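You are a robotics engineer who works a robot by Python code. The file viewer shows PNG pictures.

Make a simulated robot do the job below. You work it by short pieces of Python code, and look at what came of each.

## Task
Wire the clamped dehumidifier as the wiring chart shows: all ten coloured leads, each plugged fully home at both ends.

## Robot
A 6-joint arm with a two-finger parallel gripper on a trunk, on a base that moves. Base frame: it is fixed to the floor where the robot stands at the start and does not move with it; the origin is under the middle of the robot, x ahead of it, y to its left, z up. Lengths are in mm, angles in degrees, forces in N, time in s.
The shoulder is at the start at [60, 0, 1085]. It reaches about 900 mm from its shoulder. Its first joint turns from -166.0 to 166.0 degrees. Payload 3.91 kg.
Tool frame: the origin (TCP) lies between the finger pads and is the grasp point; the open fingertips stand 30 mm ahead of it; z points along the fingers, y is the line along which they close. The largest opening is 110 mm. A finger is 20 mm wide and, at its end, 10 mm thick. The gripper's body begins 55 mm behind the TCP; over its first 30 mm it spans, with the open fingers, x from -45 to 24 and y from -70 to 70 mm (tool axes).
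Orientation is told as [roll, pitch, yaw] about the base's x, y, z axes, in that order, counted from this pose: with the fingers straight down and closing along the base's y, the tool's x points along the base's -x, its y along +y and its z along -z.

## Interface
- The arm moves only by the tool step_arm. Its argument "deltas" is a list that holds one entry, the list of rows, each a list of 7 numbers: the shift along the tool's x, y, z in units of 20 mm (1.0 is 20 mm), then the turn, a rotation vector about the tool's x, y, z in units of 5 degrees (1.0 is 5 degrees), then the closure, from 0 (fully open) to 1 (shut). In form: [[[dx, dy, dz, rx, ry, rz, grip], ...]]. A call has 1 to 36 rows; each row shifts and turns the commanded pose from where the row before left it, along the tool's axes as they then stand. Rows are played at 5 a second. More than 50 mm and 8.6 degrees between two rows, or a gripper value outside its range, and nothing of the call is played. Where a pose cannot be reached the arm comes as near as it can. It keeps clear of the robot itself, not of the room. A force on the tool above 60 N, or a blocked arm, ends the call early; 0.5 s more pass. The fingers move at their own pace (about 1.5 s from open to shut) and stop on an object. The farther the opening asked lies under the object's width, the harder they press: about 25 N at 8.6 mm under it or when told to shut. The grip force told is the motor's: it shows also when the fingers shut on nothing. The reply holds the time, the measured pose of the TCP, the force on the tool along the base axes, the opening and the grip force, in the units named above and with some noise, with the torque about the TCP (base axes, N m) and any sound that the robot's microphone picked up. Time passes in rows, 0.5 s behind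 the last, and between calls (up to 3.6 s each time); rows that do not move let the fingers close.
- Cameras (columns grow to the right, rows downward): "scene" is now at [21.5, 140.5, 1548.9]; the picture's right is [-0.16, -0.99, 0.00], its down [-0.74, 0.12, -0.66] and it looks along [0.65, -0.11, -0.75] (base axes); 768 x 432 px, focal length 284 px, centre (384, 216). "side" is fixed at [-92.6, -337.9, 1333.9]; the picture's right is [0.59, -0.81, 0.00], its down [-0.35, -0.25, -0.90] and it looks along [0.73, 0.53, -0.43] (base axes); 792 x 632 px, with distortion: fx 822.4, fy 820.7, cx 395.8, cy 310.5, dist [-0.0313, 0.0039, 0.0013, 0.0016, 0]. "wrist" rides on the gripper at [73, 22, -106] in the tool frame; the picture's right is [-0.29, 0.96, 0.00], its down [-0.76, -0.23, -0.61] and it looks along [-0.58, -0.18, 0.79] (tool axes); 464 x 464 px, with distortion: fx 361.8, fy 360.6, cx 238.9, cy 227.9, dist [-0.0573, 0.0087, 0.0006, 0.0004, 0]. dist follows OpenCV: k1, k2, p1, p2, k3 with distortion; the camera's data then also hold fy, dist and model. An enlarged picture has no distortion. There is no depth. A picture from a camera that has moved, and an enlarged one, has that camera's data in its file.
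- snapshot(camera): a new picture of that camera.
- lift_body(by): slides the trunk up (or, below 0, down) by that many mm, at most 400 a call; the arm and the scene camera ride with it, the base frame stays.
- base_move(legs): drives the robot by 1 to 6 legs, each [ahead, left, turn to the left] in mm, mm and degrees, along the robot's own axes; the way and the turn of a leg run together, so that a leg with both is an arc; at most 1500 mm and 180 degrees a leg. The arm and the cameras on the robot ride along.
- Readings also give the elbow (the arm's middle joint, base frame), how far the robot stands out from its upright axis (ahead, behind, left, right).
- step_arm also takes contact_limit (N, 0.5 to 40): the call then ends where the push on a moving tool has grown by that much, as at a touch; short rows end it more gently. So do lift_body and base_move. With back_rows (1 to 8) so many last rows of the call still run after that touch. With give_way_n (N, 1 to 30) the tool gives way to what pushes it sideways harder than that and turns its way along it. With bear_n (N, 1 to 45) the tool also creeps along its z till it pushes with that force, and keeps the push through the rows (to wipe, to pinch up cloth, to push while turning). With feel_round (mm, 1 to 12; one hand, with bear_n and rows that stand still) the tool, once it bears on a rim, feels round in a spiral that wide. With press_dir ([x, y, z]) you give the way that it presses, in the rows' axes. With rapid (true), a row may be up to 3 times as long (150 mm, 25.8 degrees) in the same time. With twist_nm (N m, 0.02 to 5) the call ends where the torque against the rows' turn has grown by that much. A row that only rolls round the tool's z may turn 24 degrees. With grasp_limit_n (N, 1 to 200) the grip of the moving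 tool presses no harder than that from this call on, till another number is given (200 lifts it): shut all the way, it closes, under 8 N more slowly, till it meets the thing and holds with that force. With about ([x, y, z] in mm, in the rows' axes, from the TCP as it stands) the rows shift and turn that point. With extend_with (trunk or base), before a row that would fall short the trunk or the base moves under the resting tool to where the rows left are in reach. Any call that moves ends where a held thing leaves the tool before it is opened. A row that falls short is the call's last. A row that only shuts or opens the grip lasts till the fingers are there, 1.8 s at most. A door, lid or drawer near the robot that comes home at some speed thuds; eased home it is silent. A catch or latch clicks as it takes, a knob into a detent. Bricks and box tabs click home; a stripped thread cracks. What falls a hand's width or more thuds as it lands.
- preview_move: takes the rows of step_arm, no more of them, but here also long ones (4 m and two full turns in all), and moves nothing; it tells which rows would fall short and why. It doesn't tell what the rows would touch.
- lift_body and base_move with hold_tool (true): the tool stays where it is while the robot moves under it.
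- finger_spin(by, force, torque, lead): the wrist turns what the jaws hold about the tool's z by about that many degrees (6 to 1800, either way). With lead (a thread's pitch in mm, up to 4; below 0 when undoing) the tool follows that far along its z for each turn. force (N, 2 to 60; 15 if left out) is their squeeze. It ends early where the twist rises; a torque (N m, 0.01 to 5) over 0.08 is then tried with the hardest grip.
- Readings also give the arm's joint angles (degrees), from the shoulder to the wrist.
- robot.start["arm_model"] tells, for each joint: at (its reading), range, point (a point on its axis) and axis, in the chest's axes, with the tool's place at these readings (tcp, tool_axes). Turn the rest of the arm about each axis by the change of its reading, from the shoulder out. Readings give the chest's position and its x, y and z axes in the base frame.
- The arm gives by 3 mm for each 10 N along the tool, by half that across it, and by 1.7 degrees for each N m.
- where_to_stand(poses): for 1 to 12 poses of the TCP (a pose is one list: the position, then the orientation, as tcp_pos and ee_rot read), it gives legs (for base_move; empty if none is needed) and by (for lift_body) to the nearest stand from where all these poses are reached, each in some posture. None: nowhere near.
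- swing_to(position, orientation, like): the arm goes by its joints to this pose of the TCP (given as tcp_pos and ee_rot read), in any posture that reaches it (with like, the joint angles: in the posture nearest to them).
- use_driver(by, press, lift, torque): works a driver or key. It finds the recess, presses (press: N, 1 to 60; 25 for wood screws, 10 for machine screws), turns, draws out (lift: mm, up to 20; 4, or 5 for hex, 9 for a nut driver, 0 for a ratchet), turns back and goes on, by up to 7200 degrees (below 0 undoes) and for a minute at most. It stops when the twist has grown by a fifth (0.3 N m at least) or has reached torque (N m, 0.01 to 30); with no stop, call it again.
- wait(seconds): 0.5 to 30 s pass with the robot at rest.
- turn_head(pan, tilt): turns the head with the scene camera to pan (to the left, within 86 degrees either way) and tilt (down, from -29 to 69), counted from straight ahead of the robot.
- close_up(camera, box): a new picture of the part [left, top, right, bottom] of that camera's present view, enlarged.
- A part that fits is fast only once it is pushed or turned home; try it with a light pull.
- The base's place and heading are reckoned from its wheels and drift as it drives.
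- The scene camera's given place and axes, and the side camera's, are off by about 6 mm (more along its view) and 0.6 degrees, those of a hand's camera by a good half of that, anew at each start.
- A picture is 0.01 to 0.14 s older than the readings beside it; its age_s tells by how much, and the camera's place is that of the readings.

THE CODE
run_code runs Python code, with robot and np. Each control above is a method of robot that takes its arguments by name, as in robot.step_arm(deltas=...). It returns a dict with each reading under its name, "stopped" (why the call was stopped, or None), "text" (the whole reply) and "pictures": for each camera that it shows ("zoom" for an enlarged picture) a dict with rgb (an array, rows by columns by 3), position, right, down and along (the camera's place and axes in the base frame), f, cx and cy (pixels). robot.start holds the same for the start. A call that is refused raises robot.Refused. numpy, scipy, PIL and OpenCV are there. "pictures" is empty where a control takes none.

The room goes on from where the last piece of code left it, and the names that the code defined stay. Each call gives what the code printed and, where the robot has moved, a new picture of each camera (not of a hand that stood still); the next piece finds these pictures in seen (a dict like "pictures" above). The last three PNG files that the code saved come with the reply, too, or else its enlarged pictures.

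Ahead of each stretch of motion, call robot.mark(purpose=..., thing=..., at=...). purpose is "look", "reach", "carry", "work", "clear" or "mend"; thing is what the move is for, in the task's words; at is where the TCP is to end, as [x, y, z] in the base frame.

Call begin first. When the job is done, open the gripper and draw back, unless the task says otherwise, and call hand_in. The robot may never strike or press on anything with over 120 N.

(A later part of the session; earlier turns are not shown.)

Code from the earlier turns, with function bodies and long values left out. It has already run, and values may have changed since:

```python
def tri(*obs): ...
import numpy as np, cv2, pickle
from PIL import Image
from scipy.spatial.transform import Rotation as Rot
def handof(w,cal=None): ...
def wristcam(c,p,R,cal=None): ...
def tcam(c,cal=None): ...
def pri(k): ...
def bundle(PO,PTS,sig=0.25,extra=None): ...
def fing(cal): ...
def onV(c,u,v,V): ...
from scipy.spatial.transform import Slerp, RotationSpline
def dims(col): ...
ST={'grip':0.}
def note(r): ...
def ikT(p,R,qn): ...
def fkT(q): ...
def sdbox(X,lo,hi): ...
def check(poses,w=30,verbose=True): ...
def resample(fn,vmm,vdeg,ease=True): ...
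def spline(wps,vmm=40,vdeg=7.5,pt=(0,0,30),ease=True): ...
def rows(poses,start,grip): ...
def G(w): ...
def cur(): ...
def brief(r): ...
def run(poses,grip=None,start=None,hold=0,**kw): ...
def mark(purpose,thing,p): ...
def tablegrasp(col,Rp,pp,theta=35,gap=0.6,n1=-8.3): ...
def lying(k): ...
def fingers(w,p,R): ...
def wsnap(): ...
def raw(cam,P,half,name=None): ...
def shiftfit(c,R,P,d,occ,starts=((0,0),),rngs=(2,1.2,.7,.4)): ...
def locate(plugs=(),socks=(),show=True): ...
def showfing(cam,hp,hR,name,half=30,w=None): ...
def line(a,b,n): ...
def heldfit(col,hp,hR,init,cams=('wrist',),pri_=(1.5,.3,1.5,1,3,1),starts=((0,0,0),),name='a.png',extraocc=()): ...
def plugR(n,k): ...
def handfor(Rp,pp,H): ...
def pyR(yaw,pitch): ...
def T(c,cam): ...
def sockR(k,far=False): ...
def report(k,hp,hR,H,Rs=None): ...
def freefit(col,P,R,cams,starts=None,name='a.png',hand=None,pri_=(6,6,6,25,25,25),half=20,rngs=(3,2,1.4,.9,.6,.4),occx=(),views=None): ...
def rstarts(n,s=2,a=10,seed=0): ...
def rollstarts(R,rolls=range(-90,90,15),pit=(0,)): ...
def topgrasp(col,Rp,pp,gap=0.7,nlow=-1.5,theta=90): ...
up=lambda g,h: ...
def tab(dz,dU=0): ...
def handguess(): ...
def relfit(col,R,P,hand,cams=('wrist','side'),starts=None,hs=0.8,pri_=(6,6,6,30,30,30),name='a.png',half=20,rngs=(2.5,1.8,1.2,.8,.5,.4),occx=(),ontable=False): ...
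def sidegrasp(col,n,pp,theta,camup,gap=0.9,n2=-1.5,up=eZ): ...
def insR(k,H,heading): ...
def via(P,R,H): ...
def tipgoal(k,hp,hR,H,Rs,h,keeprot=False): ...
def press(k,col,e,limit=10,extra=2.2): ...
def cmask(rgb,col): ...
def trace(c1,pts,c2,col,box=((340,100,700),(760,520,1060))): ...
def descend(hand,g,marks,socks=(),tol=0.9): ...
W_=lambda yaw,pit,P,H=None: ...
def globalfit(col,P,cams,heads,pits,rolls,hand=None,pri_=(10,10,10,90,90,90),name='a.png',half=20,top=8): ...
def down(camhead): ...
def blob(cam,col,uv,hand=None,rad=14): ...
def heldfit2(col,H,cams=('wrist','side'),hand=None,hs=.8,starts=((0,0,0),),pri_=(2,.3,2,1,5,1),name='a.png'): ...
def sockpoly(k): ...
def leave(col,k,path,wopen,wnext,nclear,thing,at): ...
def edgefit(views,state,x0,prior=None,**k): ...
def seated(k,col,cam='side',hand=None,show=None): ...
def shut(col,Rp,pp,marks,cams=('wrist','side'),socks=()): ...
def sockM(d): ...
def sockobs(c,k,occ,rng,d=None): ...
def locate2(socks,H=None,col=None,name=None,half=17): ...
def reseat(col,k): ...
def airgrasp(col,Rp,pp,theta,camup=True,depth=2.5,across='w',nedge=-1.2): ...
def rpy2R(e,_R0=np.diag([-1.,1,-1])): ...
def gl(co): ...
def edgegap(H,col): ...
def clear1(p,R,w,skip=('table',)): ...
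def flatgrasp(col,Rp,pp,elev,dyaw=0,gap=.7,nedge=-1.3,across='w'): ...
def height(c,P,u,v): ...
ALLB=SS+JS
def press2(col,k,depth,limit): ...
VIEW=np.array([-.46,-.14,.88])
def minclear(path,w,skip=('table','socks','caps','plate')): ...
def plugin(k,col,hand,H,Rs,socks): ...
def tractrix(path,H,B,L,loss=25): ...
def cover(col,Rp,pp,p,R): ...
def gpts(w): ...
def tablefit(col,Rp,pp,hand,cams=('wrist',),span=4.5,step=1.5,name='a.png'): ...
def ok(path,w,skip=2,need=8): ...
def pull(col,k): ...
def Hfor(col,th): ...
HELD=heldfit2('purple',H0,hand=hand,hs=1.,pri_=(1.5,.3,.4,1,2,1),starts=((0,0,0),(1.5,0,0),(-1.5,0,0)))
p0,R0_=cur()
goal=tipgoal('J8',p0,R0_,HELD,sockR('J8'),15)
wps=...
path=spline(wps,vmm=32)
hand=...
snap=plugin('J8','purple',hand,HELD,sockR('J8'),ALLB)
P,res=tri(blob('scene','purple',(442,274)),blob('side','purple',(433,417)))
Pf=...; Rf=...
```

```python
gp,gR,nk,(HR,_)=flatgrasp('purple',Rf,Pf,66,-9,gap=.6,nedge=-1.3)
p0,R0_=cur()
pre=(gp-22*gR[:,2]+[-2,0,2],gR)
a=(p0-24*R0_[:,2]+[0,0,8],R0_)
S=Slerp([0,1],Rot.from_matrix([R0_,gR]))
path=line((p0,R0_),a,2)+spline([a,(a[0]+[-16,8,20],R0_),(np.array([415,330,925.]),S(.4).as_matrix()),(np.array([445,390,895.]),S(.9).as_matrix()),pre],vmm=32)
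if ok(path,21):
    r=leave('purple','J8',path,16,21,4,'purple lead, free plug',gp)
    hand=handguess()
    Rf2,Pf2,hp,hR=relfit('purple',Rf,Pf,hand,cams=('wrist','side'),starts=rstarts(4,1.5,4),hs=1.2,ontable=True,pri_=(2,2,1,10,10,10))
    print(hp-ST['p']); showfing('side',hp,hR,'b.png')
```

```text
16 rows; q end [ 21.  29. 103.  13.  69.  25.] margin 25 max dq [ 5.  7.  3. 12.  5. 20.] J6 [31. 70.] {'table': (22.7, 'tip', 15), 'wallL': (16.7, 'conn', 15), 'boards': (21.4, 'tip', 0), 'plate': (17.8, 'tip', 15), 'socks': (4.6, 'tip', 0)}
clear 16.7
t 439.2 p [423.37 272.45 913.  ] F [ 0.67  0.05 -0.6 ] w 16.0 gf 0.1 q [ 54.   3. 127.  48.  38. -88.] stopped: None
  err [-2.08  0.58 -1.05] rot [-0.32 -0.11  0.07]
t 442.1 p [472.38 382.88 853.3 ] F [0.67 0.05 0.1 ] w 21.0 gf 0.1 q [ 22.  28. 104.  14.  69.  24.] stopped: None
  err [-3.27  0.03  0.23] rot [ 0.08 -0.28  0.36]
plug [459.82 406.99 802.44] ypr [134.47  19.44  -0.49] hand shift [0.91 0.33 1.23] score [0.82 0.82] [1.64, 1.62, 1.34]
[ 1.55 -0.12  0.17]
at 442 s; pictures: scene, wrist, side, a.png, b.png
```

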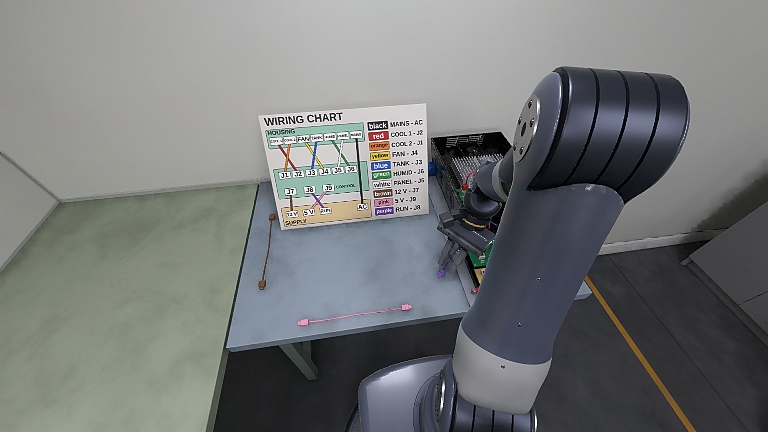

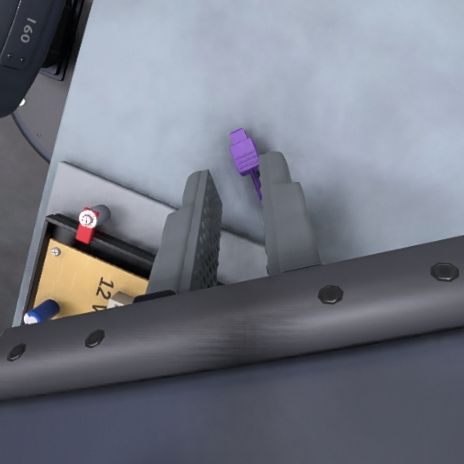

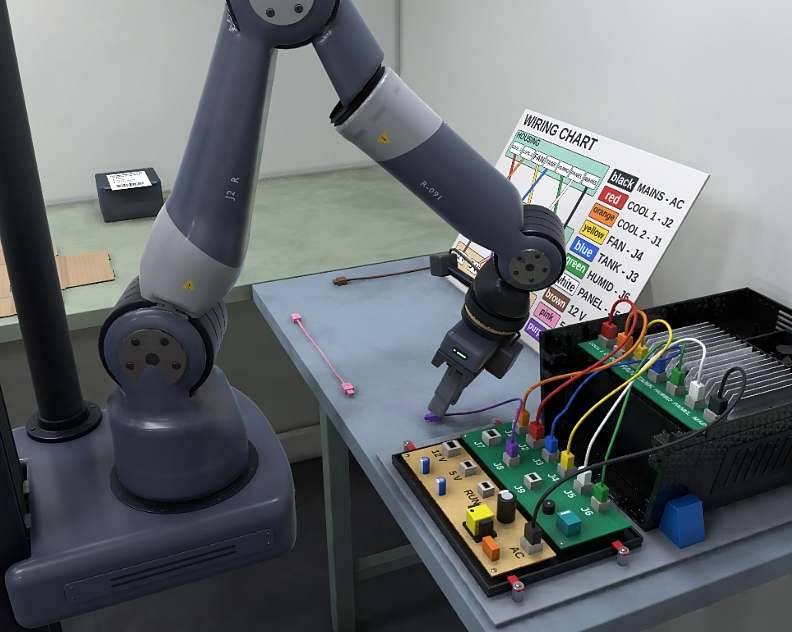

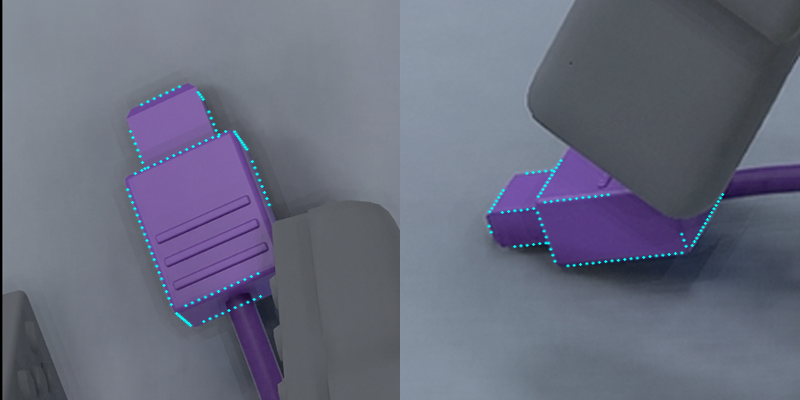

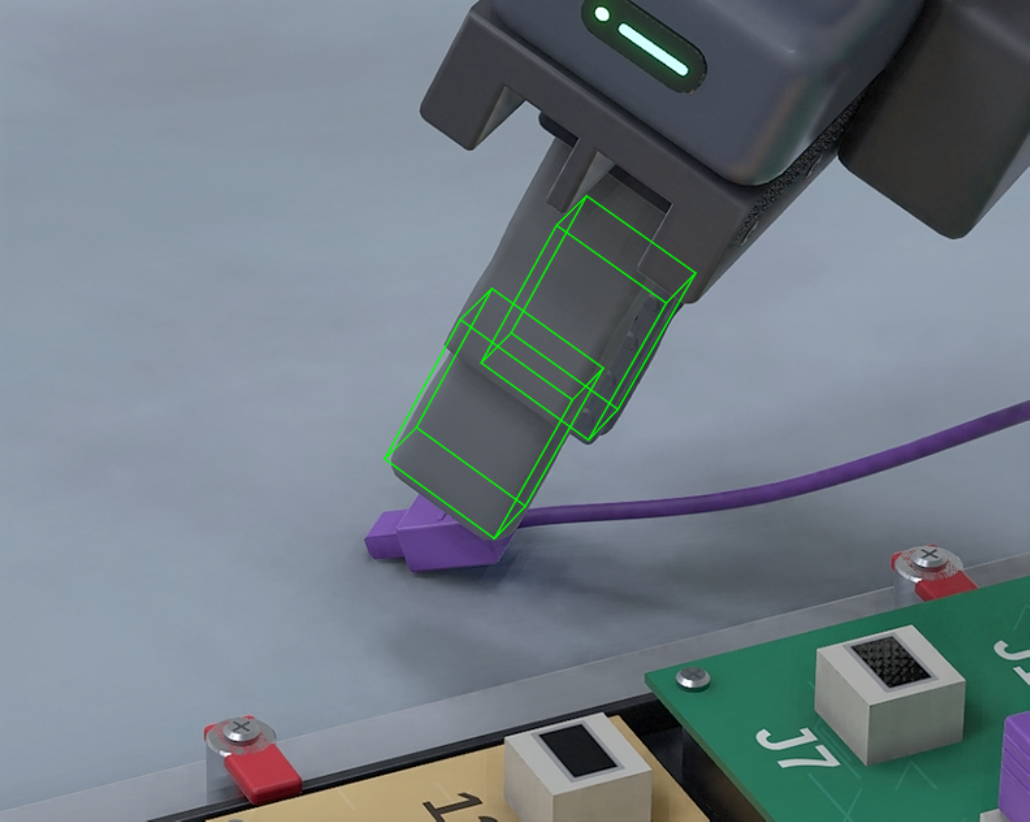

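```python
hp=hp+hR@VIEW*1.5
gp,gR,nk,(HR,_)=flatgrasp('purple',Rf2,Pf2,66,-9,gap=.7,nedge=-1.3); print(gR.T@(gp-hp))
gp=gp+gR[:,1]*0.0
a=(gp-15*gR[:,2],gR); b=(gp+[0,0,2],gR)
r=run(line((hp,hR),a,2)+line(a,b,4)+line(b,(gp,gR),3),start=(hp,hR),contact_limit=2.5)
Rf3,Pf3,hp,hR=relfit('purple',Rf2,Pf2,handguess(),cams=('wrist','side'),hs=.6,ontable=True,pri_=(1,1,1,5,5,5))
H0=(HR,hR.T@(Pf3-hp)); print('plug in tool',H0[1],'planned',gR.T@(Pf2-gp)); edgegap(H0,'purple'); showfing('side',hp,hR,'b.png',half=20)
```

```text
[-1.89  3.81 22.05]
t 444.3 p [472.98 390.9  832.1 ] F [-0.24 -0.38  0.5 ] w 21.0 gf 0.0 q [ 20.  31. 105.  14.  65.  25.] stopped: None
  err [0.27 0.22 1.03] rot [0.11 0.19 0.07]
plug [459.56 406.7  802.41] ypr [134.64  21.11  -0.56] hand shift [ 0.09  0.1  -0.02] score [0.86] []
plug in tool [ 7.39 -1.77 35.1 ] planned [ 7.32 -1.03 34.61]
finger end stands 1.6 behind the plug face
at 444 s; pictures: scene, wrist, side, a.png, b.png
```

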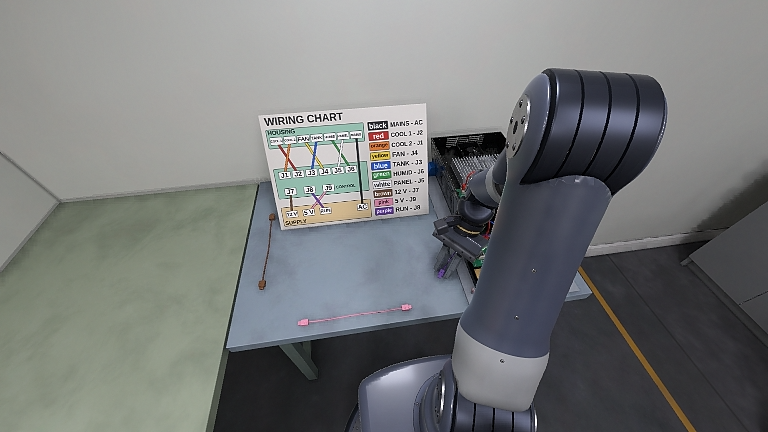

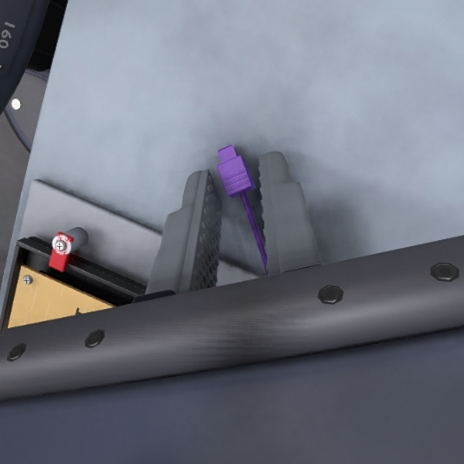

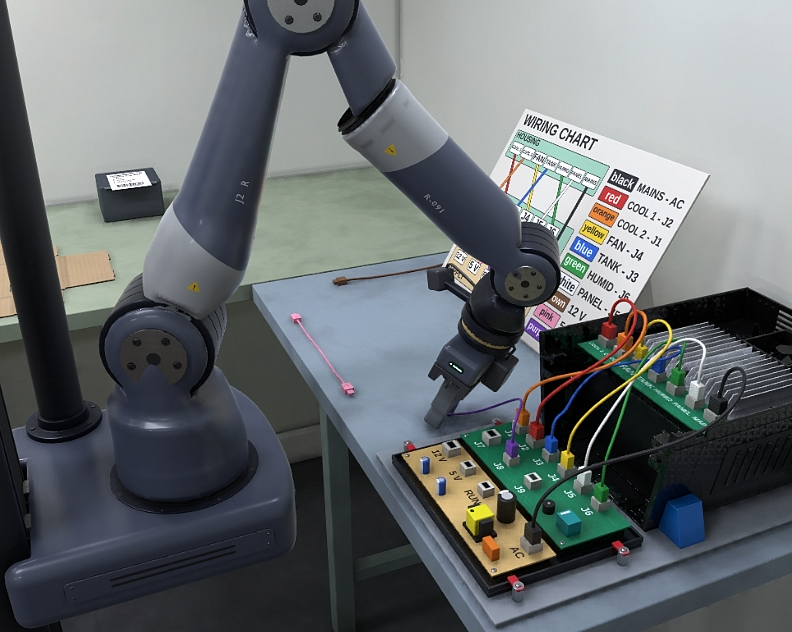

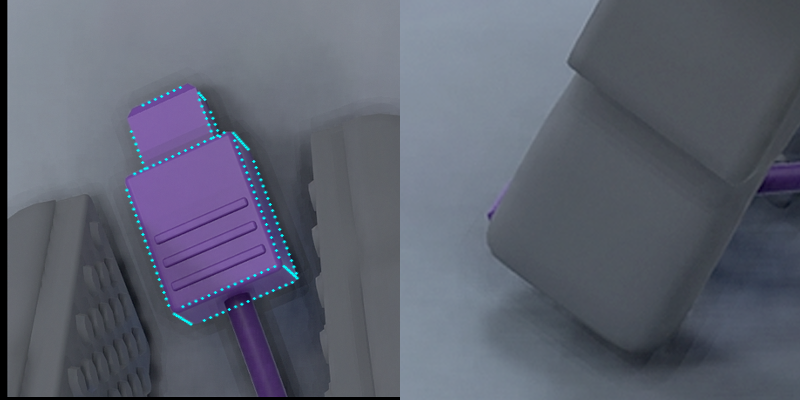

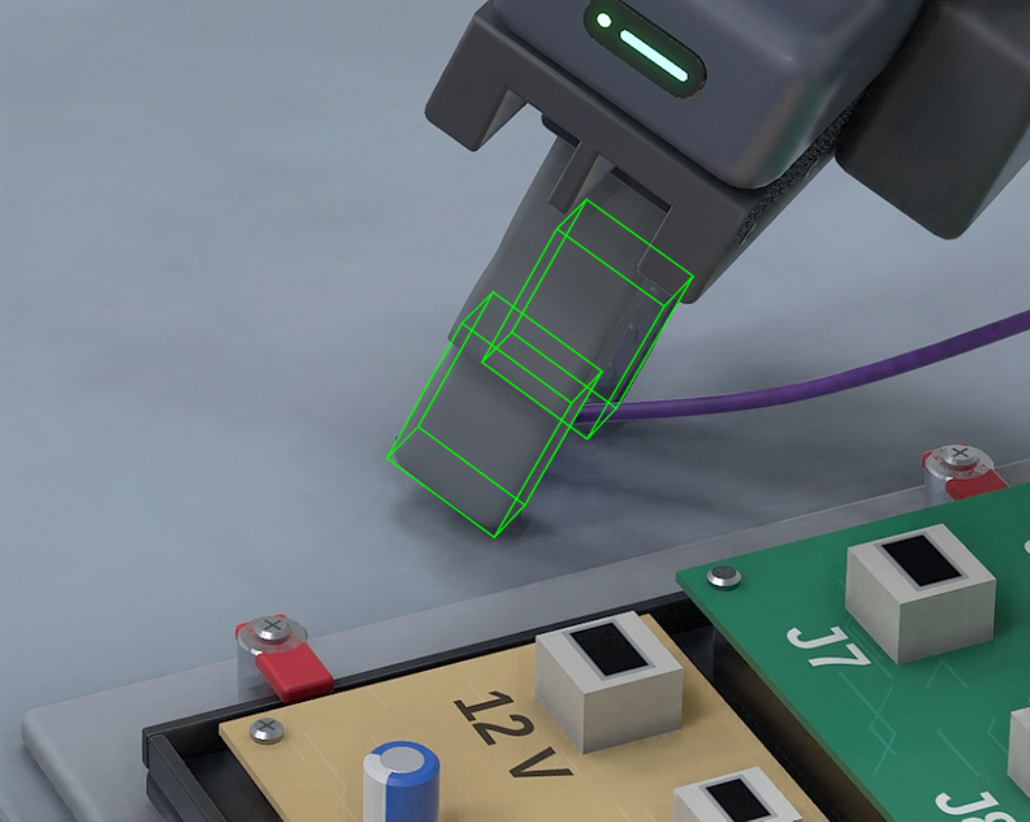

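```python
r=run([cur()],1.0,hold=4)
H0=(HR,H0[1].copy()); H0[1][1]=0
hand=handguess()
HELD=heldfit2('purple',H0,cams=('wrist',),hand=hand,hs=.5,pri_=(1,.3,.4,1,3,1))
edgegap(HELD,'purple')
p0,R0_=cur()
goal=tipgoal('RUN',p0,R0_,HELD,sockR('RUN'),15)
wps=[(p0,R0_),W_(126,23,[452,405,830]),W_(142,52,[428,355,892]),W_(168,80,[418,285,905]),W_(178,90,[430,238,885]),goal]
path=spline(wps,vmm=28)
pv=robot.preview_move(deltas=[rows(path+[tipgoal('RUN',p0,R0_,HELD,sockR('RUN'),-8)],(p0,R0_),1.0)]); print(pv['text'][:400])
if 10<r['gripper_width']<12 and ok(path,11):
    mark('carry','purple plug to RUN',goal[0])
    r=run(path,1.0,hold=1)
    hand=locate2(ALLB,HELD,'purple',name='b.png')
    H2=heldfit2('purple',HELD,hand=hand,hs=.2,pri_=(1,.3,1,1,3,1))
    report('RUN',*hand,H2)
```

```text
t 445.6 p [473.46 391.07 831.7 ] F [-0.24 -0.38 -0.3 ] w 11.0 gf 24.6 q [ 20.  31. 105.  14.  65.  25.] stopped: None
  err [ 0.48  0.17 -0.4 ] rot [0. 0. 0.]
held [ 7.69 -0.15 37.61] theta 44.1 x [ 1.95  0.15 -1.61  0.48  2.43 -0.12  0.    0.    0.  ] score [0.87] []
finger end stands 4.5 behind the plug face
every row is in reach
17 rows; q end [  66.   14.  128.   71.   42. -123.] margin 22 max dq [ 9.  8.  3. 16.  5. 25.] J6 [37. 69.] {'table': (9.9, 'tip', 0), 'wallL': (19.0, 'wrist', 0), 'caps': (20.0, 'tip', 16), 'plate': (18.9, 'tip', 0), 'socks': (26.1, 'tip', 16)}
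clear 36.2
t 449.5 p [409.79 233.52 887.2 ] F [0.07 0.27 0.6 ] w 11.0 gf 24.8 q [  66.   13.  128.   71.   42. -124.] stopped: None
  err [-2.25  0.54  1.44] rot [-0.54 -0.06 -0.22]
locate2 {'12V': 0.88, '5V': 0.89, 'RUN': 0.8, 'AC': 0.58, 'J1': 0.79, 'J2': 0.99, 'J3': 0.57, 'J5': 0.99, 'J6': 0.99, 'J7': 0.98, 'J8': 0.98, 'J9': 0.96} x [ 0.13 -0.19 -0.24  0.03 -0.02 -0.11] true-reading [ 0.71 -0.37 -1.36]
held [ 9.4   0.25 35.37] theta 46.5 x [-0.42 -0.37  2.78 -0.06 -2.37 -0.45  0.01 -0.12 -0.14] score [0.91 0.99] []
tip-socket [-4.57  0.08 15.52] rot [-0.12  2.3  -0.47]
at 450 s; pictures: scene, wrist, side, b.png, a.png
```

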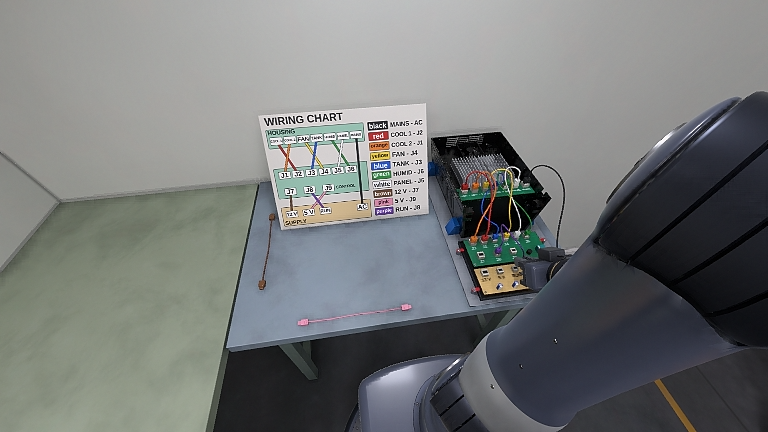

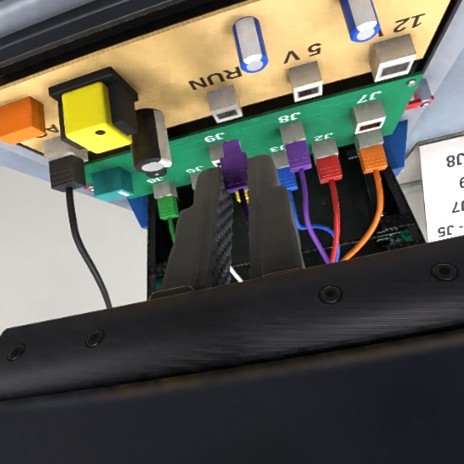

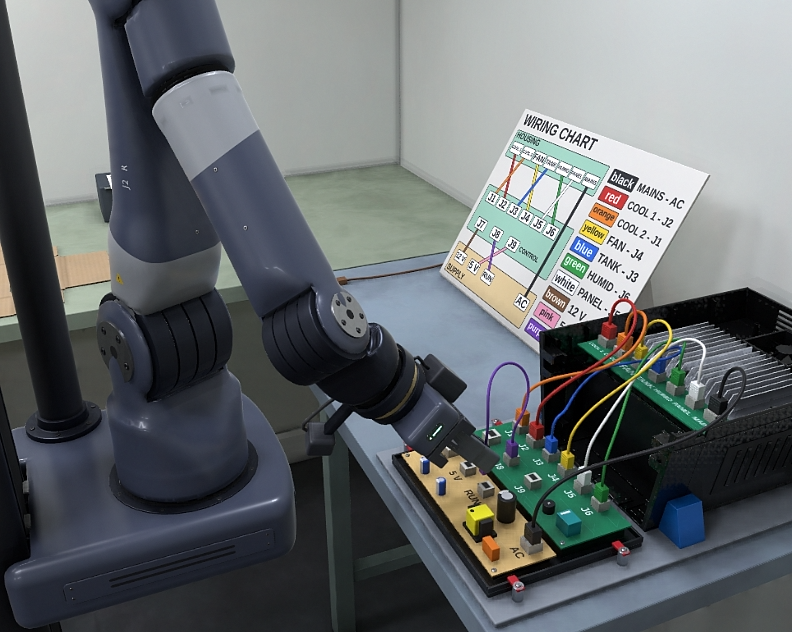

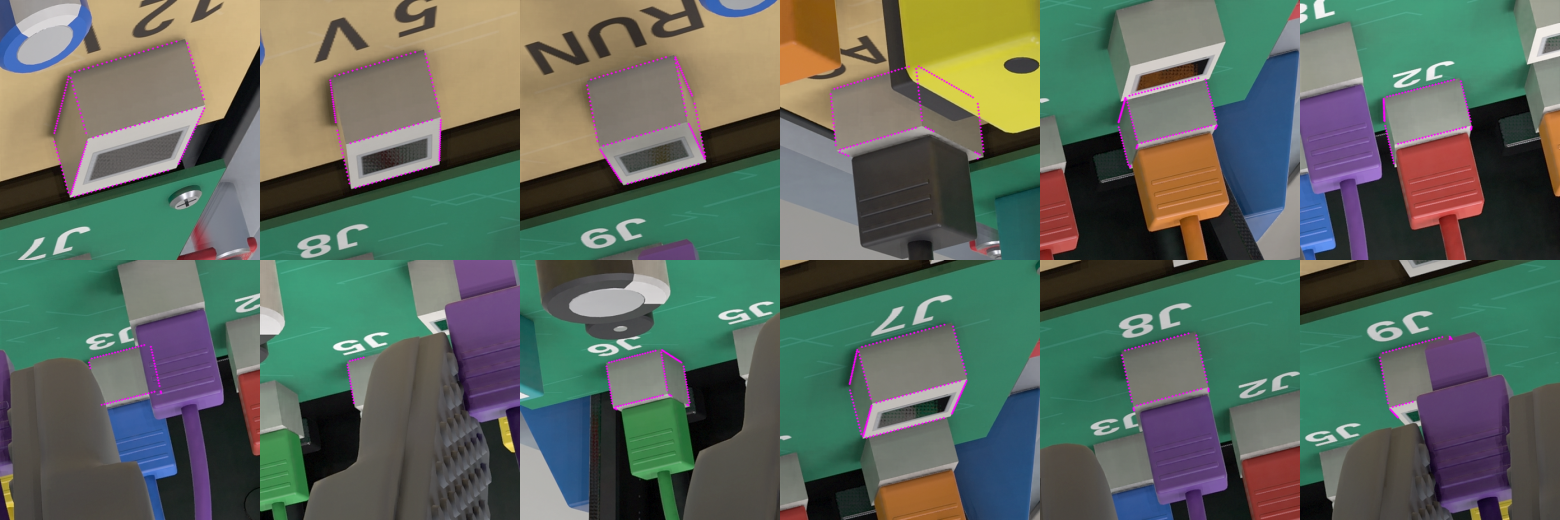

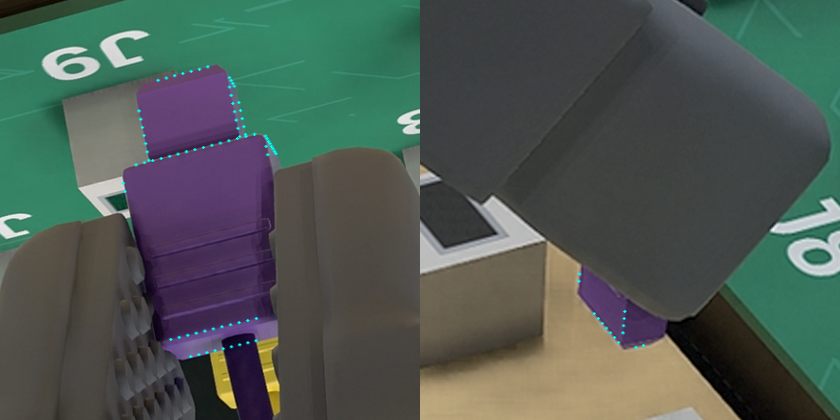

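```python
HELD=heldfit2('purple',H2,hand=hand,hs=.2,pri_=(1,.3,1,1,3,1),name='b.png')
snap=plugin('RUN','purple',hand,HELD,sockR('RUN'),ALLB); print(snap)
```

```text
held [ 9.41  0.27 35.28] theta 46.4 x [-0.05 -0.02  0.07 -0.01  0.09 -0.08  0.07 -0.23 -0.09] score [0.91 0.99] []
tip-socket [-4.63  0.11 15.57] rot [-0.04  2.21 -0.47]
t 450.7 p [413.76 233.89 873.9 ] F [ 0.07 -0.31 -0.2 ] w 11.0 gf 25.1 q [  67.   17.  129.   78.   42. -132.] stopped: None
  err [0.12 1.03 1.74] rot [0.11 0.2  0.1 ]
locate2 {'12V': 0.86, '5V': 0.93, 'RUN': 0.82, 'AC': 0.49, 'J1': 0.79, 'J2': 0.99, 'J3': 0.49, 'J5': 0.99, 'J6': 0.98, 'J7': 0.98, 'J8': 0.99, 'J9': 0.99} x [-0.44  0.08 -1.26  0.02  0.01  0.05] true-reading [ 0.54 -0.34 -1.23]
tip-socket [0.48 0.76 3.02] rot [0.04 0.27 0.11]
t 454.8 p [413.13 232.01 863.4 ] F [0.43 0.25 1.1 ] w 11.0 gf 25.6 q [  68.   20.  130.   81.   43. -137.] stopped: stopped in row 18: the force on the tool changed by as much as was asked; the commanded pose now lies on the row's line, as far along as the tool got heard: snap
  err [-0.25 -1.28  5.32] rot [ 0.4  -0.8   0.14]
t 456.3 p [412.43 232.99 863.5 ] F [ 0.5  -0.05  0.5 ] w 11.0 gf 25.0 q [  67.   19.  129.   80.   43. -135.] stopped: stopped in row 5: the force on the tool changed by as much as was asked; the commanded pose now lies on the row's line, as far along as the tool got
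  err [-0.7   0.98 -3.46] rot [0.15 0.8  0.05]
pull: moved [-0.7   0.98  0.1 ]
locate2 {'12V': 0.8, '5V': 0.95, 'RUN': 0.8, 'AC': 0.35, 'J1': 0.83, 'J2': 0.99, 'J3': 0.45, 'J4': 0.73, 'J6': 0.49, 'J7': 0.98, 'J8': 1.0, 'J9': 0.31} x [ 0.41 -0.21 -0.31  0.05  0.02  0.  ] true-reading [ 1.14 -0.78 -0.83]
tip-socket [-0.24 -0.19 -6.98] rot [0.58 0.26 0.22]
RUN purple wrist gap 0.35 [-0.01 -0.34  0.35  0.57 -0.18  0.45] score 0.89
True
at 456 s; pictures: scene, wrist, side, b.png, a.png
```

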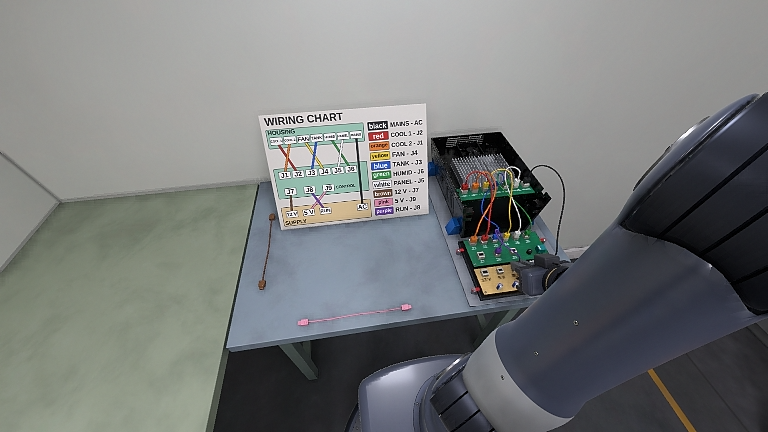

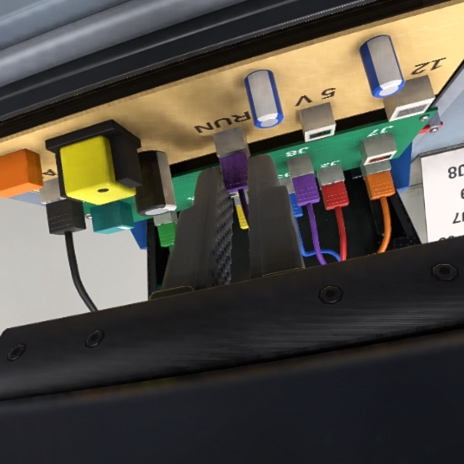

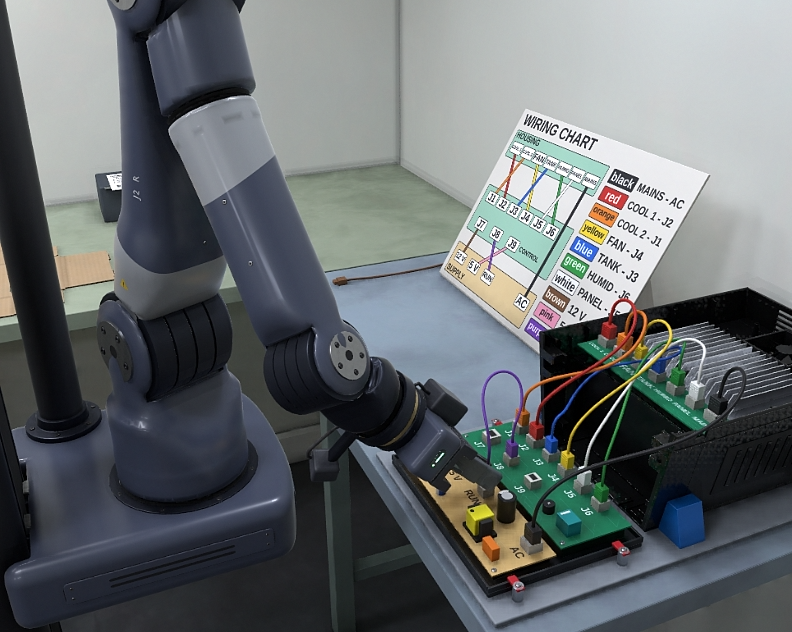

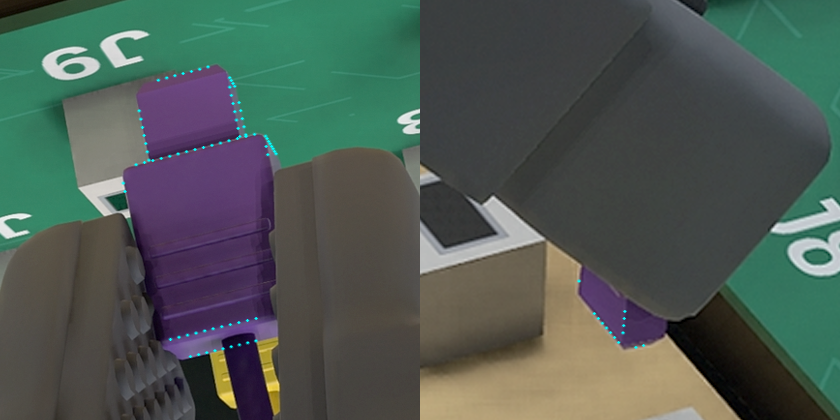

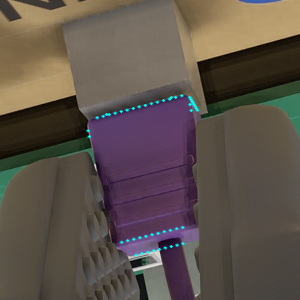

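```python
r=press2('purple','RUN',0.6,12)
hand=locate2(ALLB,HELD,'purple'); seated('RUN','purple','wrist',hand)
Rp,pp=lying('pinkA'); gp,gR,nk,(HR,_)=flatgrasp('pink',Rp,pp,35,0,gap=.6,nedge=-1.6)
p0,R0_=cur()
pre=(gp+[0,0,15]-4*gR[:,2],gR)
a=(p0-24*R0_[:,2]+[0,0,8],R0_)
S=Slerp([0,1],Rot.from_matrix([R0_,gR]))
path=line((p0,R0_),a,2)+spline([a,(a[0]+[-8,8,24],R0_),(np.array([378,340,925.]),S(.42).as_matrix()),(pre[0]+[-2,-34,45],S(.9).as_matrix()),pre],vmm=36)
pv=robot.preview_move(deltas=[rows(path,(p0,R0_),G(19))]); print(pv['text'][:400])
if ok(path,19) and 'every row is in reach' in pv['text']:
    r=leave('purple','RUN',path,16,19,4,'pink lead, near plug',gp)
    hand=locate(['pinkA'],show=True); showfing('side',*hand,'b.png')
    Image.fromarray(seated('RUN','purple','side')).save('c.png')
```

```text
t 458.3 p [413.15 232.95 861.4 ] F [-0.16 -0.91  2.  ] w 11.0 gf 24.6 q [  67.   20.  130.   81.   43. -137.] stopped: stopped in row 8: the force on the tool changed by as much as was asked; the commanded pose now lies on the row's line, as far along as the tool got
  err [ 0.72 -0.04  3.96] rot [-0.62 -0.5   0.05]
locate2 {'12V': 0.78, '5V': 0.97, 'RUN': 0.82, 'AC': 0.37, 'J1': 0.73, 'J2': 0.91, 'J3': 0.34, 'J4': 0.65, 'J6': 0.57, 'J7': 0.98, 'J8': 1.0, 'J9': 0.3} x [-0.07 -0.37  0.38  0.08  0.   -0.01] true-reading [ 0.11 -0.38  0.68]
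RUN purple wrist gap -0.06 [-0.03 -0.26 -0.06  0.11 -0.65  0.64] score 0.90
would fall short: row 10, 11, 12, 13, 14, 15, 16, 17, 18, 19, 20, 21 (row 10: the arm would meet the robot's body; short by 12.0 mm and 7.0 degrees; another posture of the arm reaches the last pose; with extend_with the robot looks for a place from which the rows are in reach)
22 rows; q end [-48.  36. 114. -34.  79. -19.] margin 19 max dq [10.  7.  3. 13.  6. 13.] J6 [38. 79.] {'table': (17.9, 'tip', 21), 'boards': (24.6, 'tip', 0), 'caps': (13.9, 'tip', 0), 'socks': (6.1, 'tip', 0)}
clear 47.8
at 458 s; pictures: scene, wrist, side, 2308_zoom.png, 2310_zoom.png, 2312_zoom.png
```

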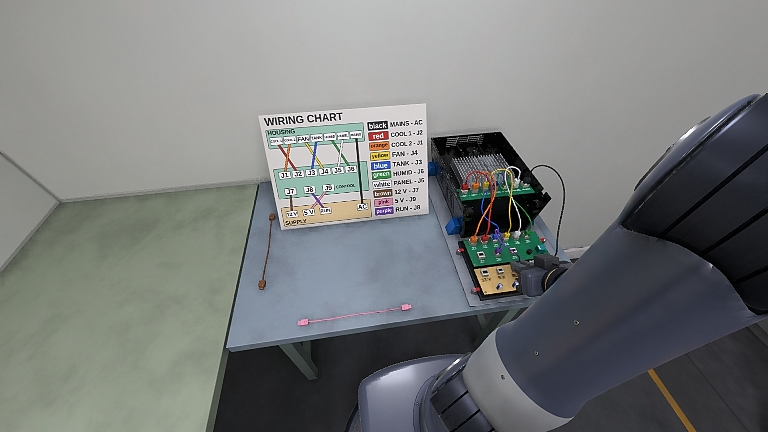

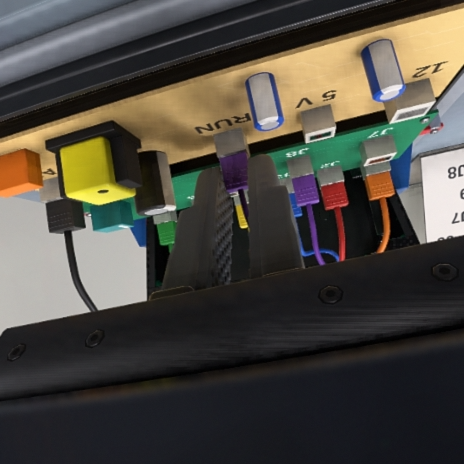

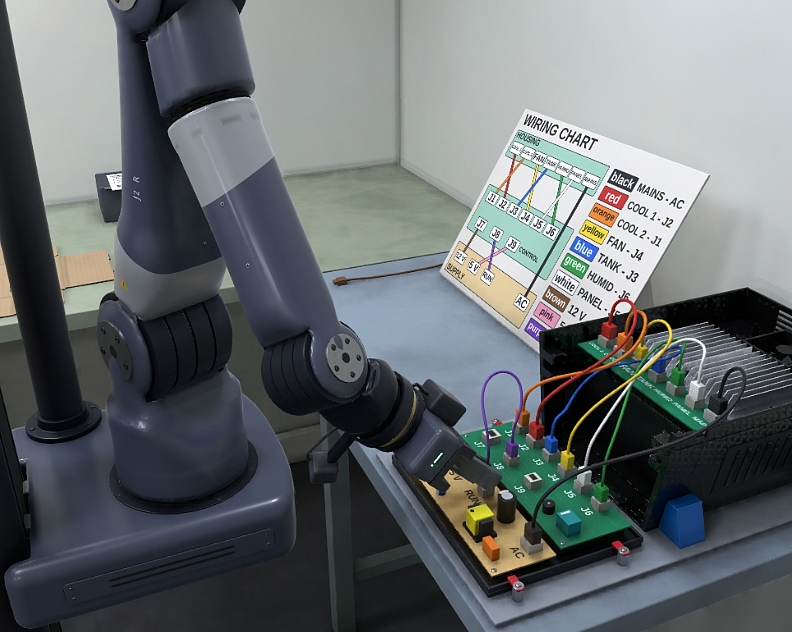

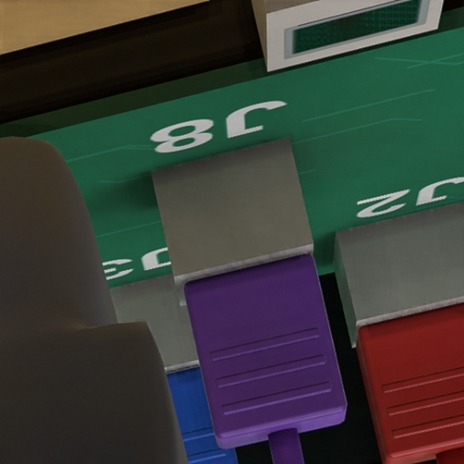

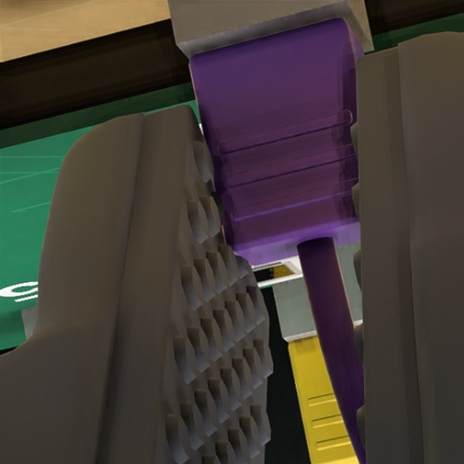

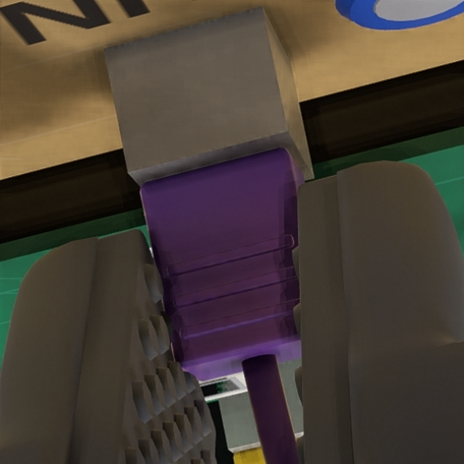

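```python
HV=(HR,gR.T@(pp-gp))
def prev(path,w,start=None):
    t=robot.preview_move(deltas=[rows(path[:36],start or cur(),G(w))])['text']; print(t[:200]); return 'every row is in reach' in t
path=line((p0,R0_),a,2)+spline([a,W_(-172,84,[402,250,880],HV),W_(-135,64,[408,325,890],HV),W_(-100,30,[402,420,865],HV),(pre[0]+[0,-18,16],gR),pre],vmm=36)
if ok(path,19) and prev(path,19):
    r=leave('purple','RUN',path,16,19,4,'pink lead, near plug',gp)
    hand=locate(['pinkA'],show=True); showfing('side',*hand,'b.png')
    Image.fromarray(seated('RUN','purple','side')).save('c.png')
```

```text
25 rows; q end [-48.  36. 114. -34.  79. -19.] margin 22 max dq [ 9.  8.  3. 13.  4. 12.] J6 [44. 79.] {'table': (17.9, 'tip', 24), 'boards': (24.6, 'tip', 0), 'caps': (13.9, 'tip', 0), 'socks': (6.1, 'tip', 0)}
clear 39.7
every row is in reach
t 460.2 p [387.47 237.28 897.5 ] F [ 0.36 -0.6  -0.5 ] w 15.7 gf 0.1 q [  69.   10.  127.   58.   46. -116.] stopped: None
  err [-0.6   0.26  1.58] rot [0.14 0.02 0.  ]
t 465.4 p [394.7 532.7 845.8] F [0.09 0.05 0.4 ] w 19.2 gf 0.1 q [-48.  35. 114. -33.  79. -20.] stopped: None
  err [-0.05 -0.08  3.61] rot [0.01 0.29 0.01]
used ['pinkA'] res 0.012963392486258935 true-reading [0.88 0.84 0.24] [-0.02 -0.02  0.13]
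RUN purple side gap -0.41 [ 0.13 -0.06 -0.41 -0.46  2.51  0.19] score 0.87
at 465 s; pictures: scene, wrist, side, a.png, b.png, c.png
```

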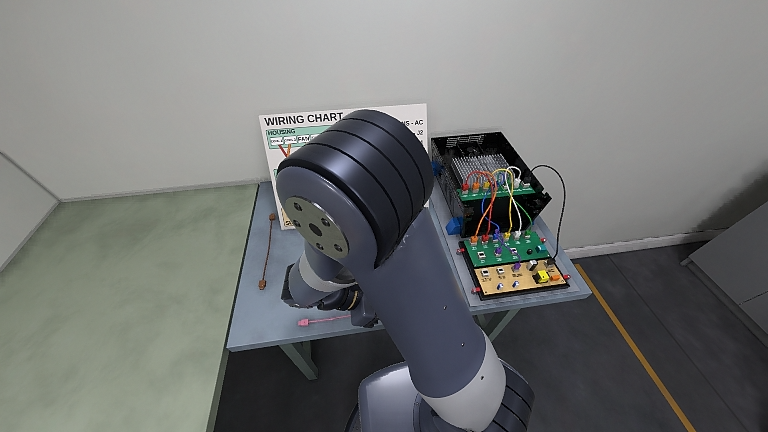

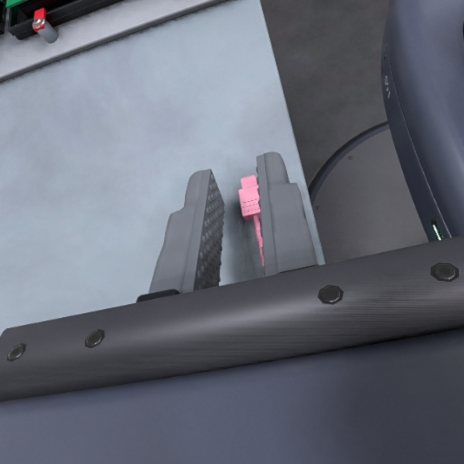

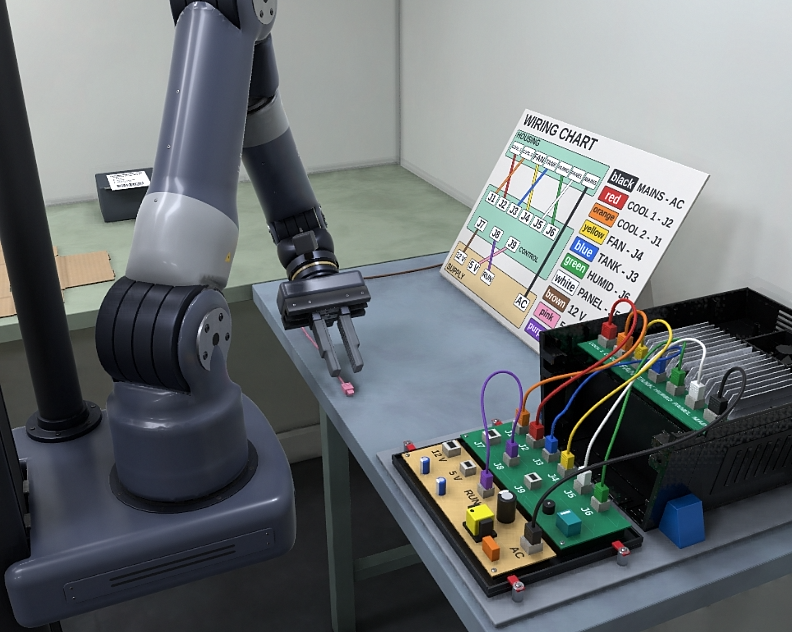

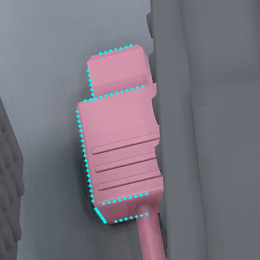

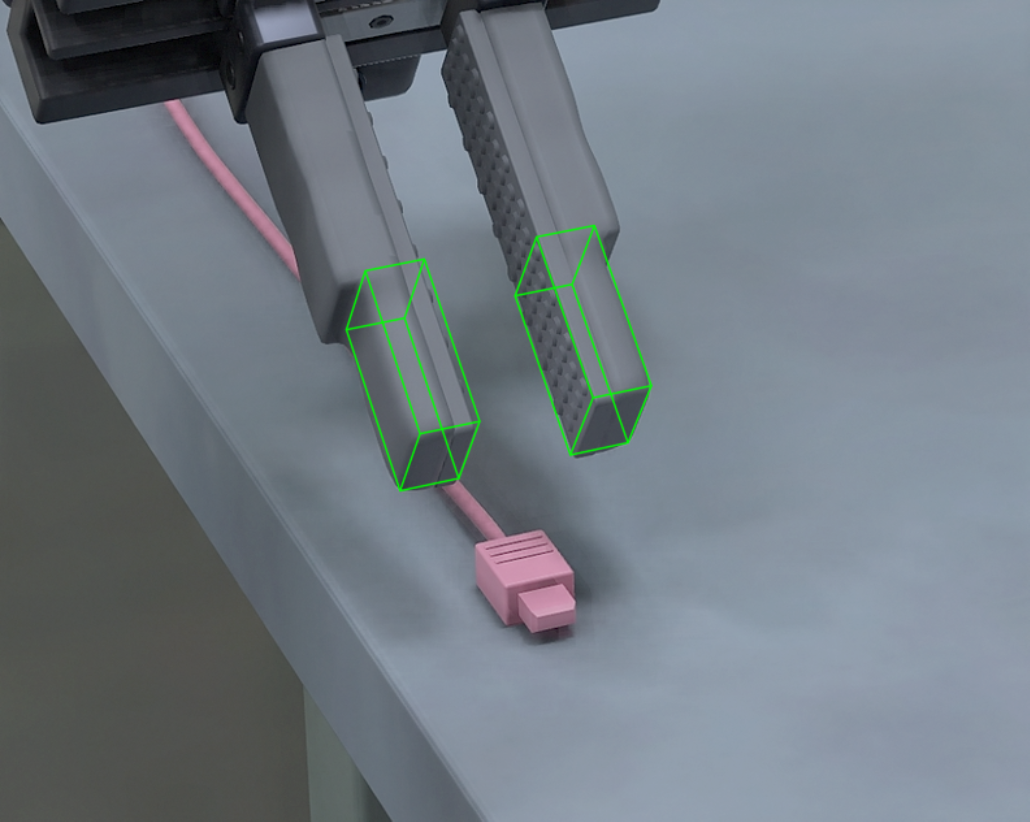

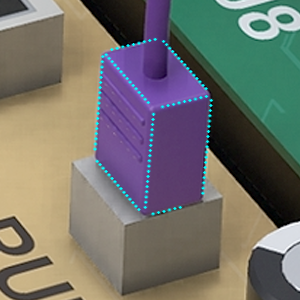

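```python
hand=(hand[0]+hand[1]@VIEW*0.6,hand[1])
hp,hR,e=descend(hand,(gp,gR),['pinkA'])
H0=(HR,hR.T@(pp-hp)); print('plug in tool',H0[1],'planned',gR.T@(pp-gp)); edgegap(H0,'pink')
```

```text
t 467.7 p [395.11 528.07 825.5 ] F [-0.48 -0.17  2.5 ] w 19.2 gf 0.1 q [-48.  38. 115. -34.  76. -18.] stopped: stopped in row 8: the force on the tool changed by as much as was asked; the commanded pose now lies on the row's line, as far along as the tool got
  err [ 0.44 -1.43  0.9 ] rot [ 0.4   0.16 -0.13]
used ['pinkA'] res 0.0010496158680617306 true-reading [-0.12  0.85 -0.89] [-0.12 -0.12  0.16]
off [ 0.33 -0.59 -0.29] in tool [ 0.1  -0.34  0.64]
plug in tool [-2.67  0.33 34.33] planned [-2.75  0.   34.95]
finger end stands 0.9 behind the plug face
at 468 s; pictures: scene, wrist, side, 2329_zoom.png
```

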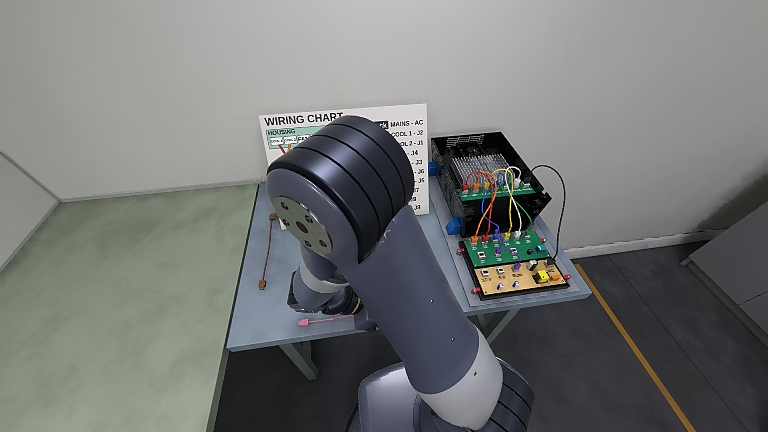

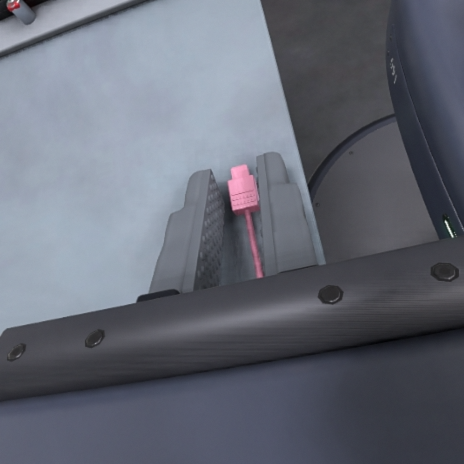

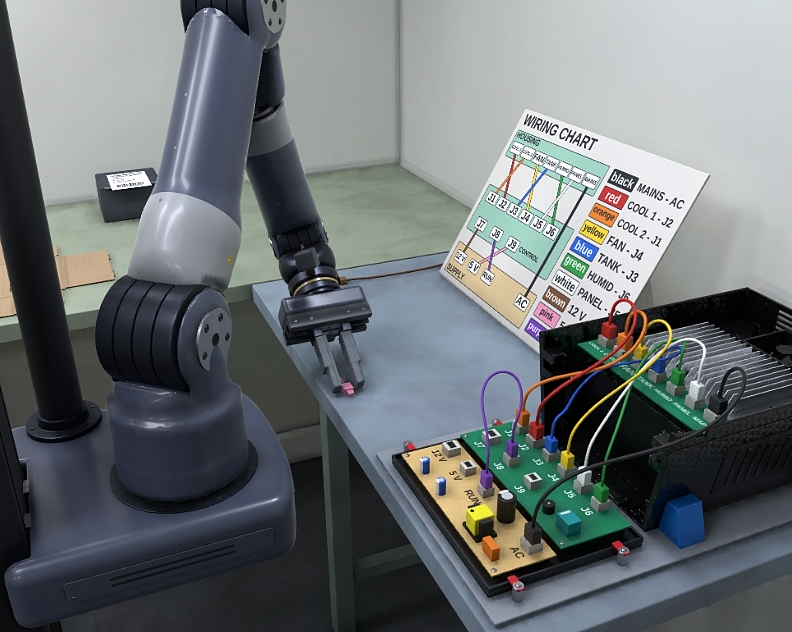

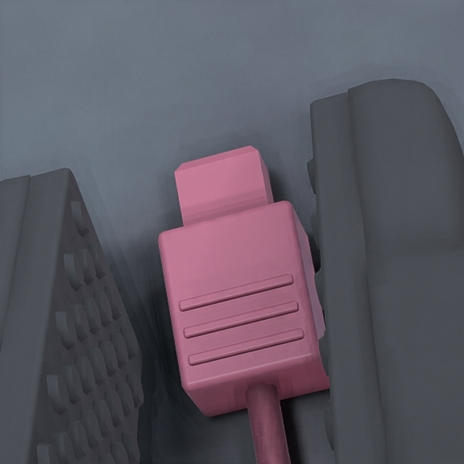

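```python
tg=(hp+np.array([-0.2,0.5,1.0]),hR)
r=run([tg]*5,1.0,start=(hp,hR))
H0=(HR,gR.T@(pp-gp)); H0[1][1]=0
hand=handguess()
HELD=heldfit2('pink',H0,hand=hand,hs=1.,pri_=(1.5,.3,.4,1,2,1),starts=((0,0,0),(1.5,0,0),(-1.5,0,0)))
edgegap(HELD,'pink')
p0,R0_=cur()
goal=tipgoal('5V',p0,R0_,HELD,sockR('5V'),15)
wps=[(p0,R0_),W_(-91,8,[396,494,820]),W_(-94,36,[404,420,848]),W_(-116,66,[412,335,862]),W_(-160,86,[424,284,862]),goal]
path=spline(wps,vmm=30)
if 10<r['gripper_width']<12 and ok(path,11) and prev(path+[tipgoal('5V',p0,R0_,HELD,sockR('5V'),-8)],0):
    mark('carry','pink plug to 5 V',goal[0])
    r=run(path,1.0,hold=1)
    hand=locate2(ALLB,HELD,'pink',name='b.png')
    report('5V',*hand,HELD)
```

```text
t 468.8 p [394.59 529.15 826.  ] F [-0.4  -0.12 -0.1 ] w 10.7 gf 24.9 q [-48.  38. 115. -34.  76. -18.] stopped: None
  err [-0.21 -0.26  0.39] rot [ 0.02  0.06 -0.08]
held [-2.45  0.14 34.42] theta 34.3 x [-0.26 -0.14  0.55 -0.02  0.73  0.23  0.03  0.81  0.33] score [0.86 0.93] [1.79, 1.7]
finger end stands 1.0 behind the plug face
22 rows; q end [  56.    8.  130.   56.   34. -101.] margin 22 max dq [11.  8.  3.  8.  5. 13.] J6 [34. 74.] {'table': (8.1, 'tip', 0), 'boards': (29.0, 'tip', 21), 'caps': (24.0, 'tip', 17), 'socks': (16.5, 'tip', 21)}
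clear 29.0
every row is in reach
t 474.4 p [411.44 271.21 881.3 ] F [-0.14  0.04  0.5 ] w 10.7 gf 24.9 q [  56.    7.  130.   56.   34. -100.] stopped: None
  err [-0.85  0.53  0.8 ] rot [ 0.01 -0.03 -0.22]
locate2 {'12V': 0.86, '5V': 0.78, 'RUN': 0.84, 'AC': 0.43, 'J1': 0.97, 'J5': 0.85, 'J6': 0.99, 'J7': 0.96, 'J9': 0.82} x [-0.89 -0.14 -0.33  0.04  0.01  0.05] true-reading [-0.32  0.34 -1.28]
tip-socket [-1.19  0.82 14.5 ] rot [-0.    0.03 -0.12]
at 475 s; pictures: scene, wrist, side, a.png, b.png
```

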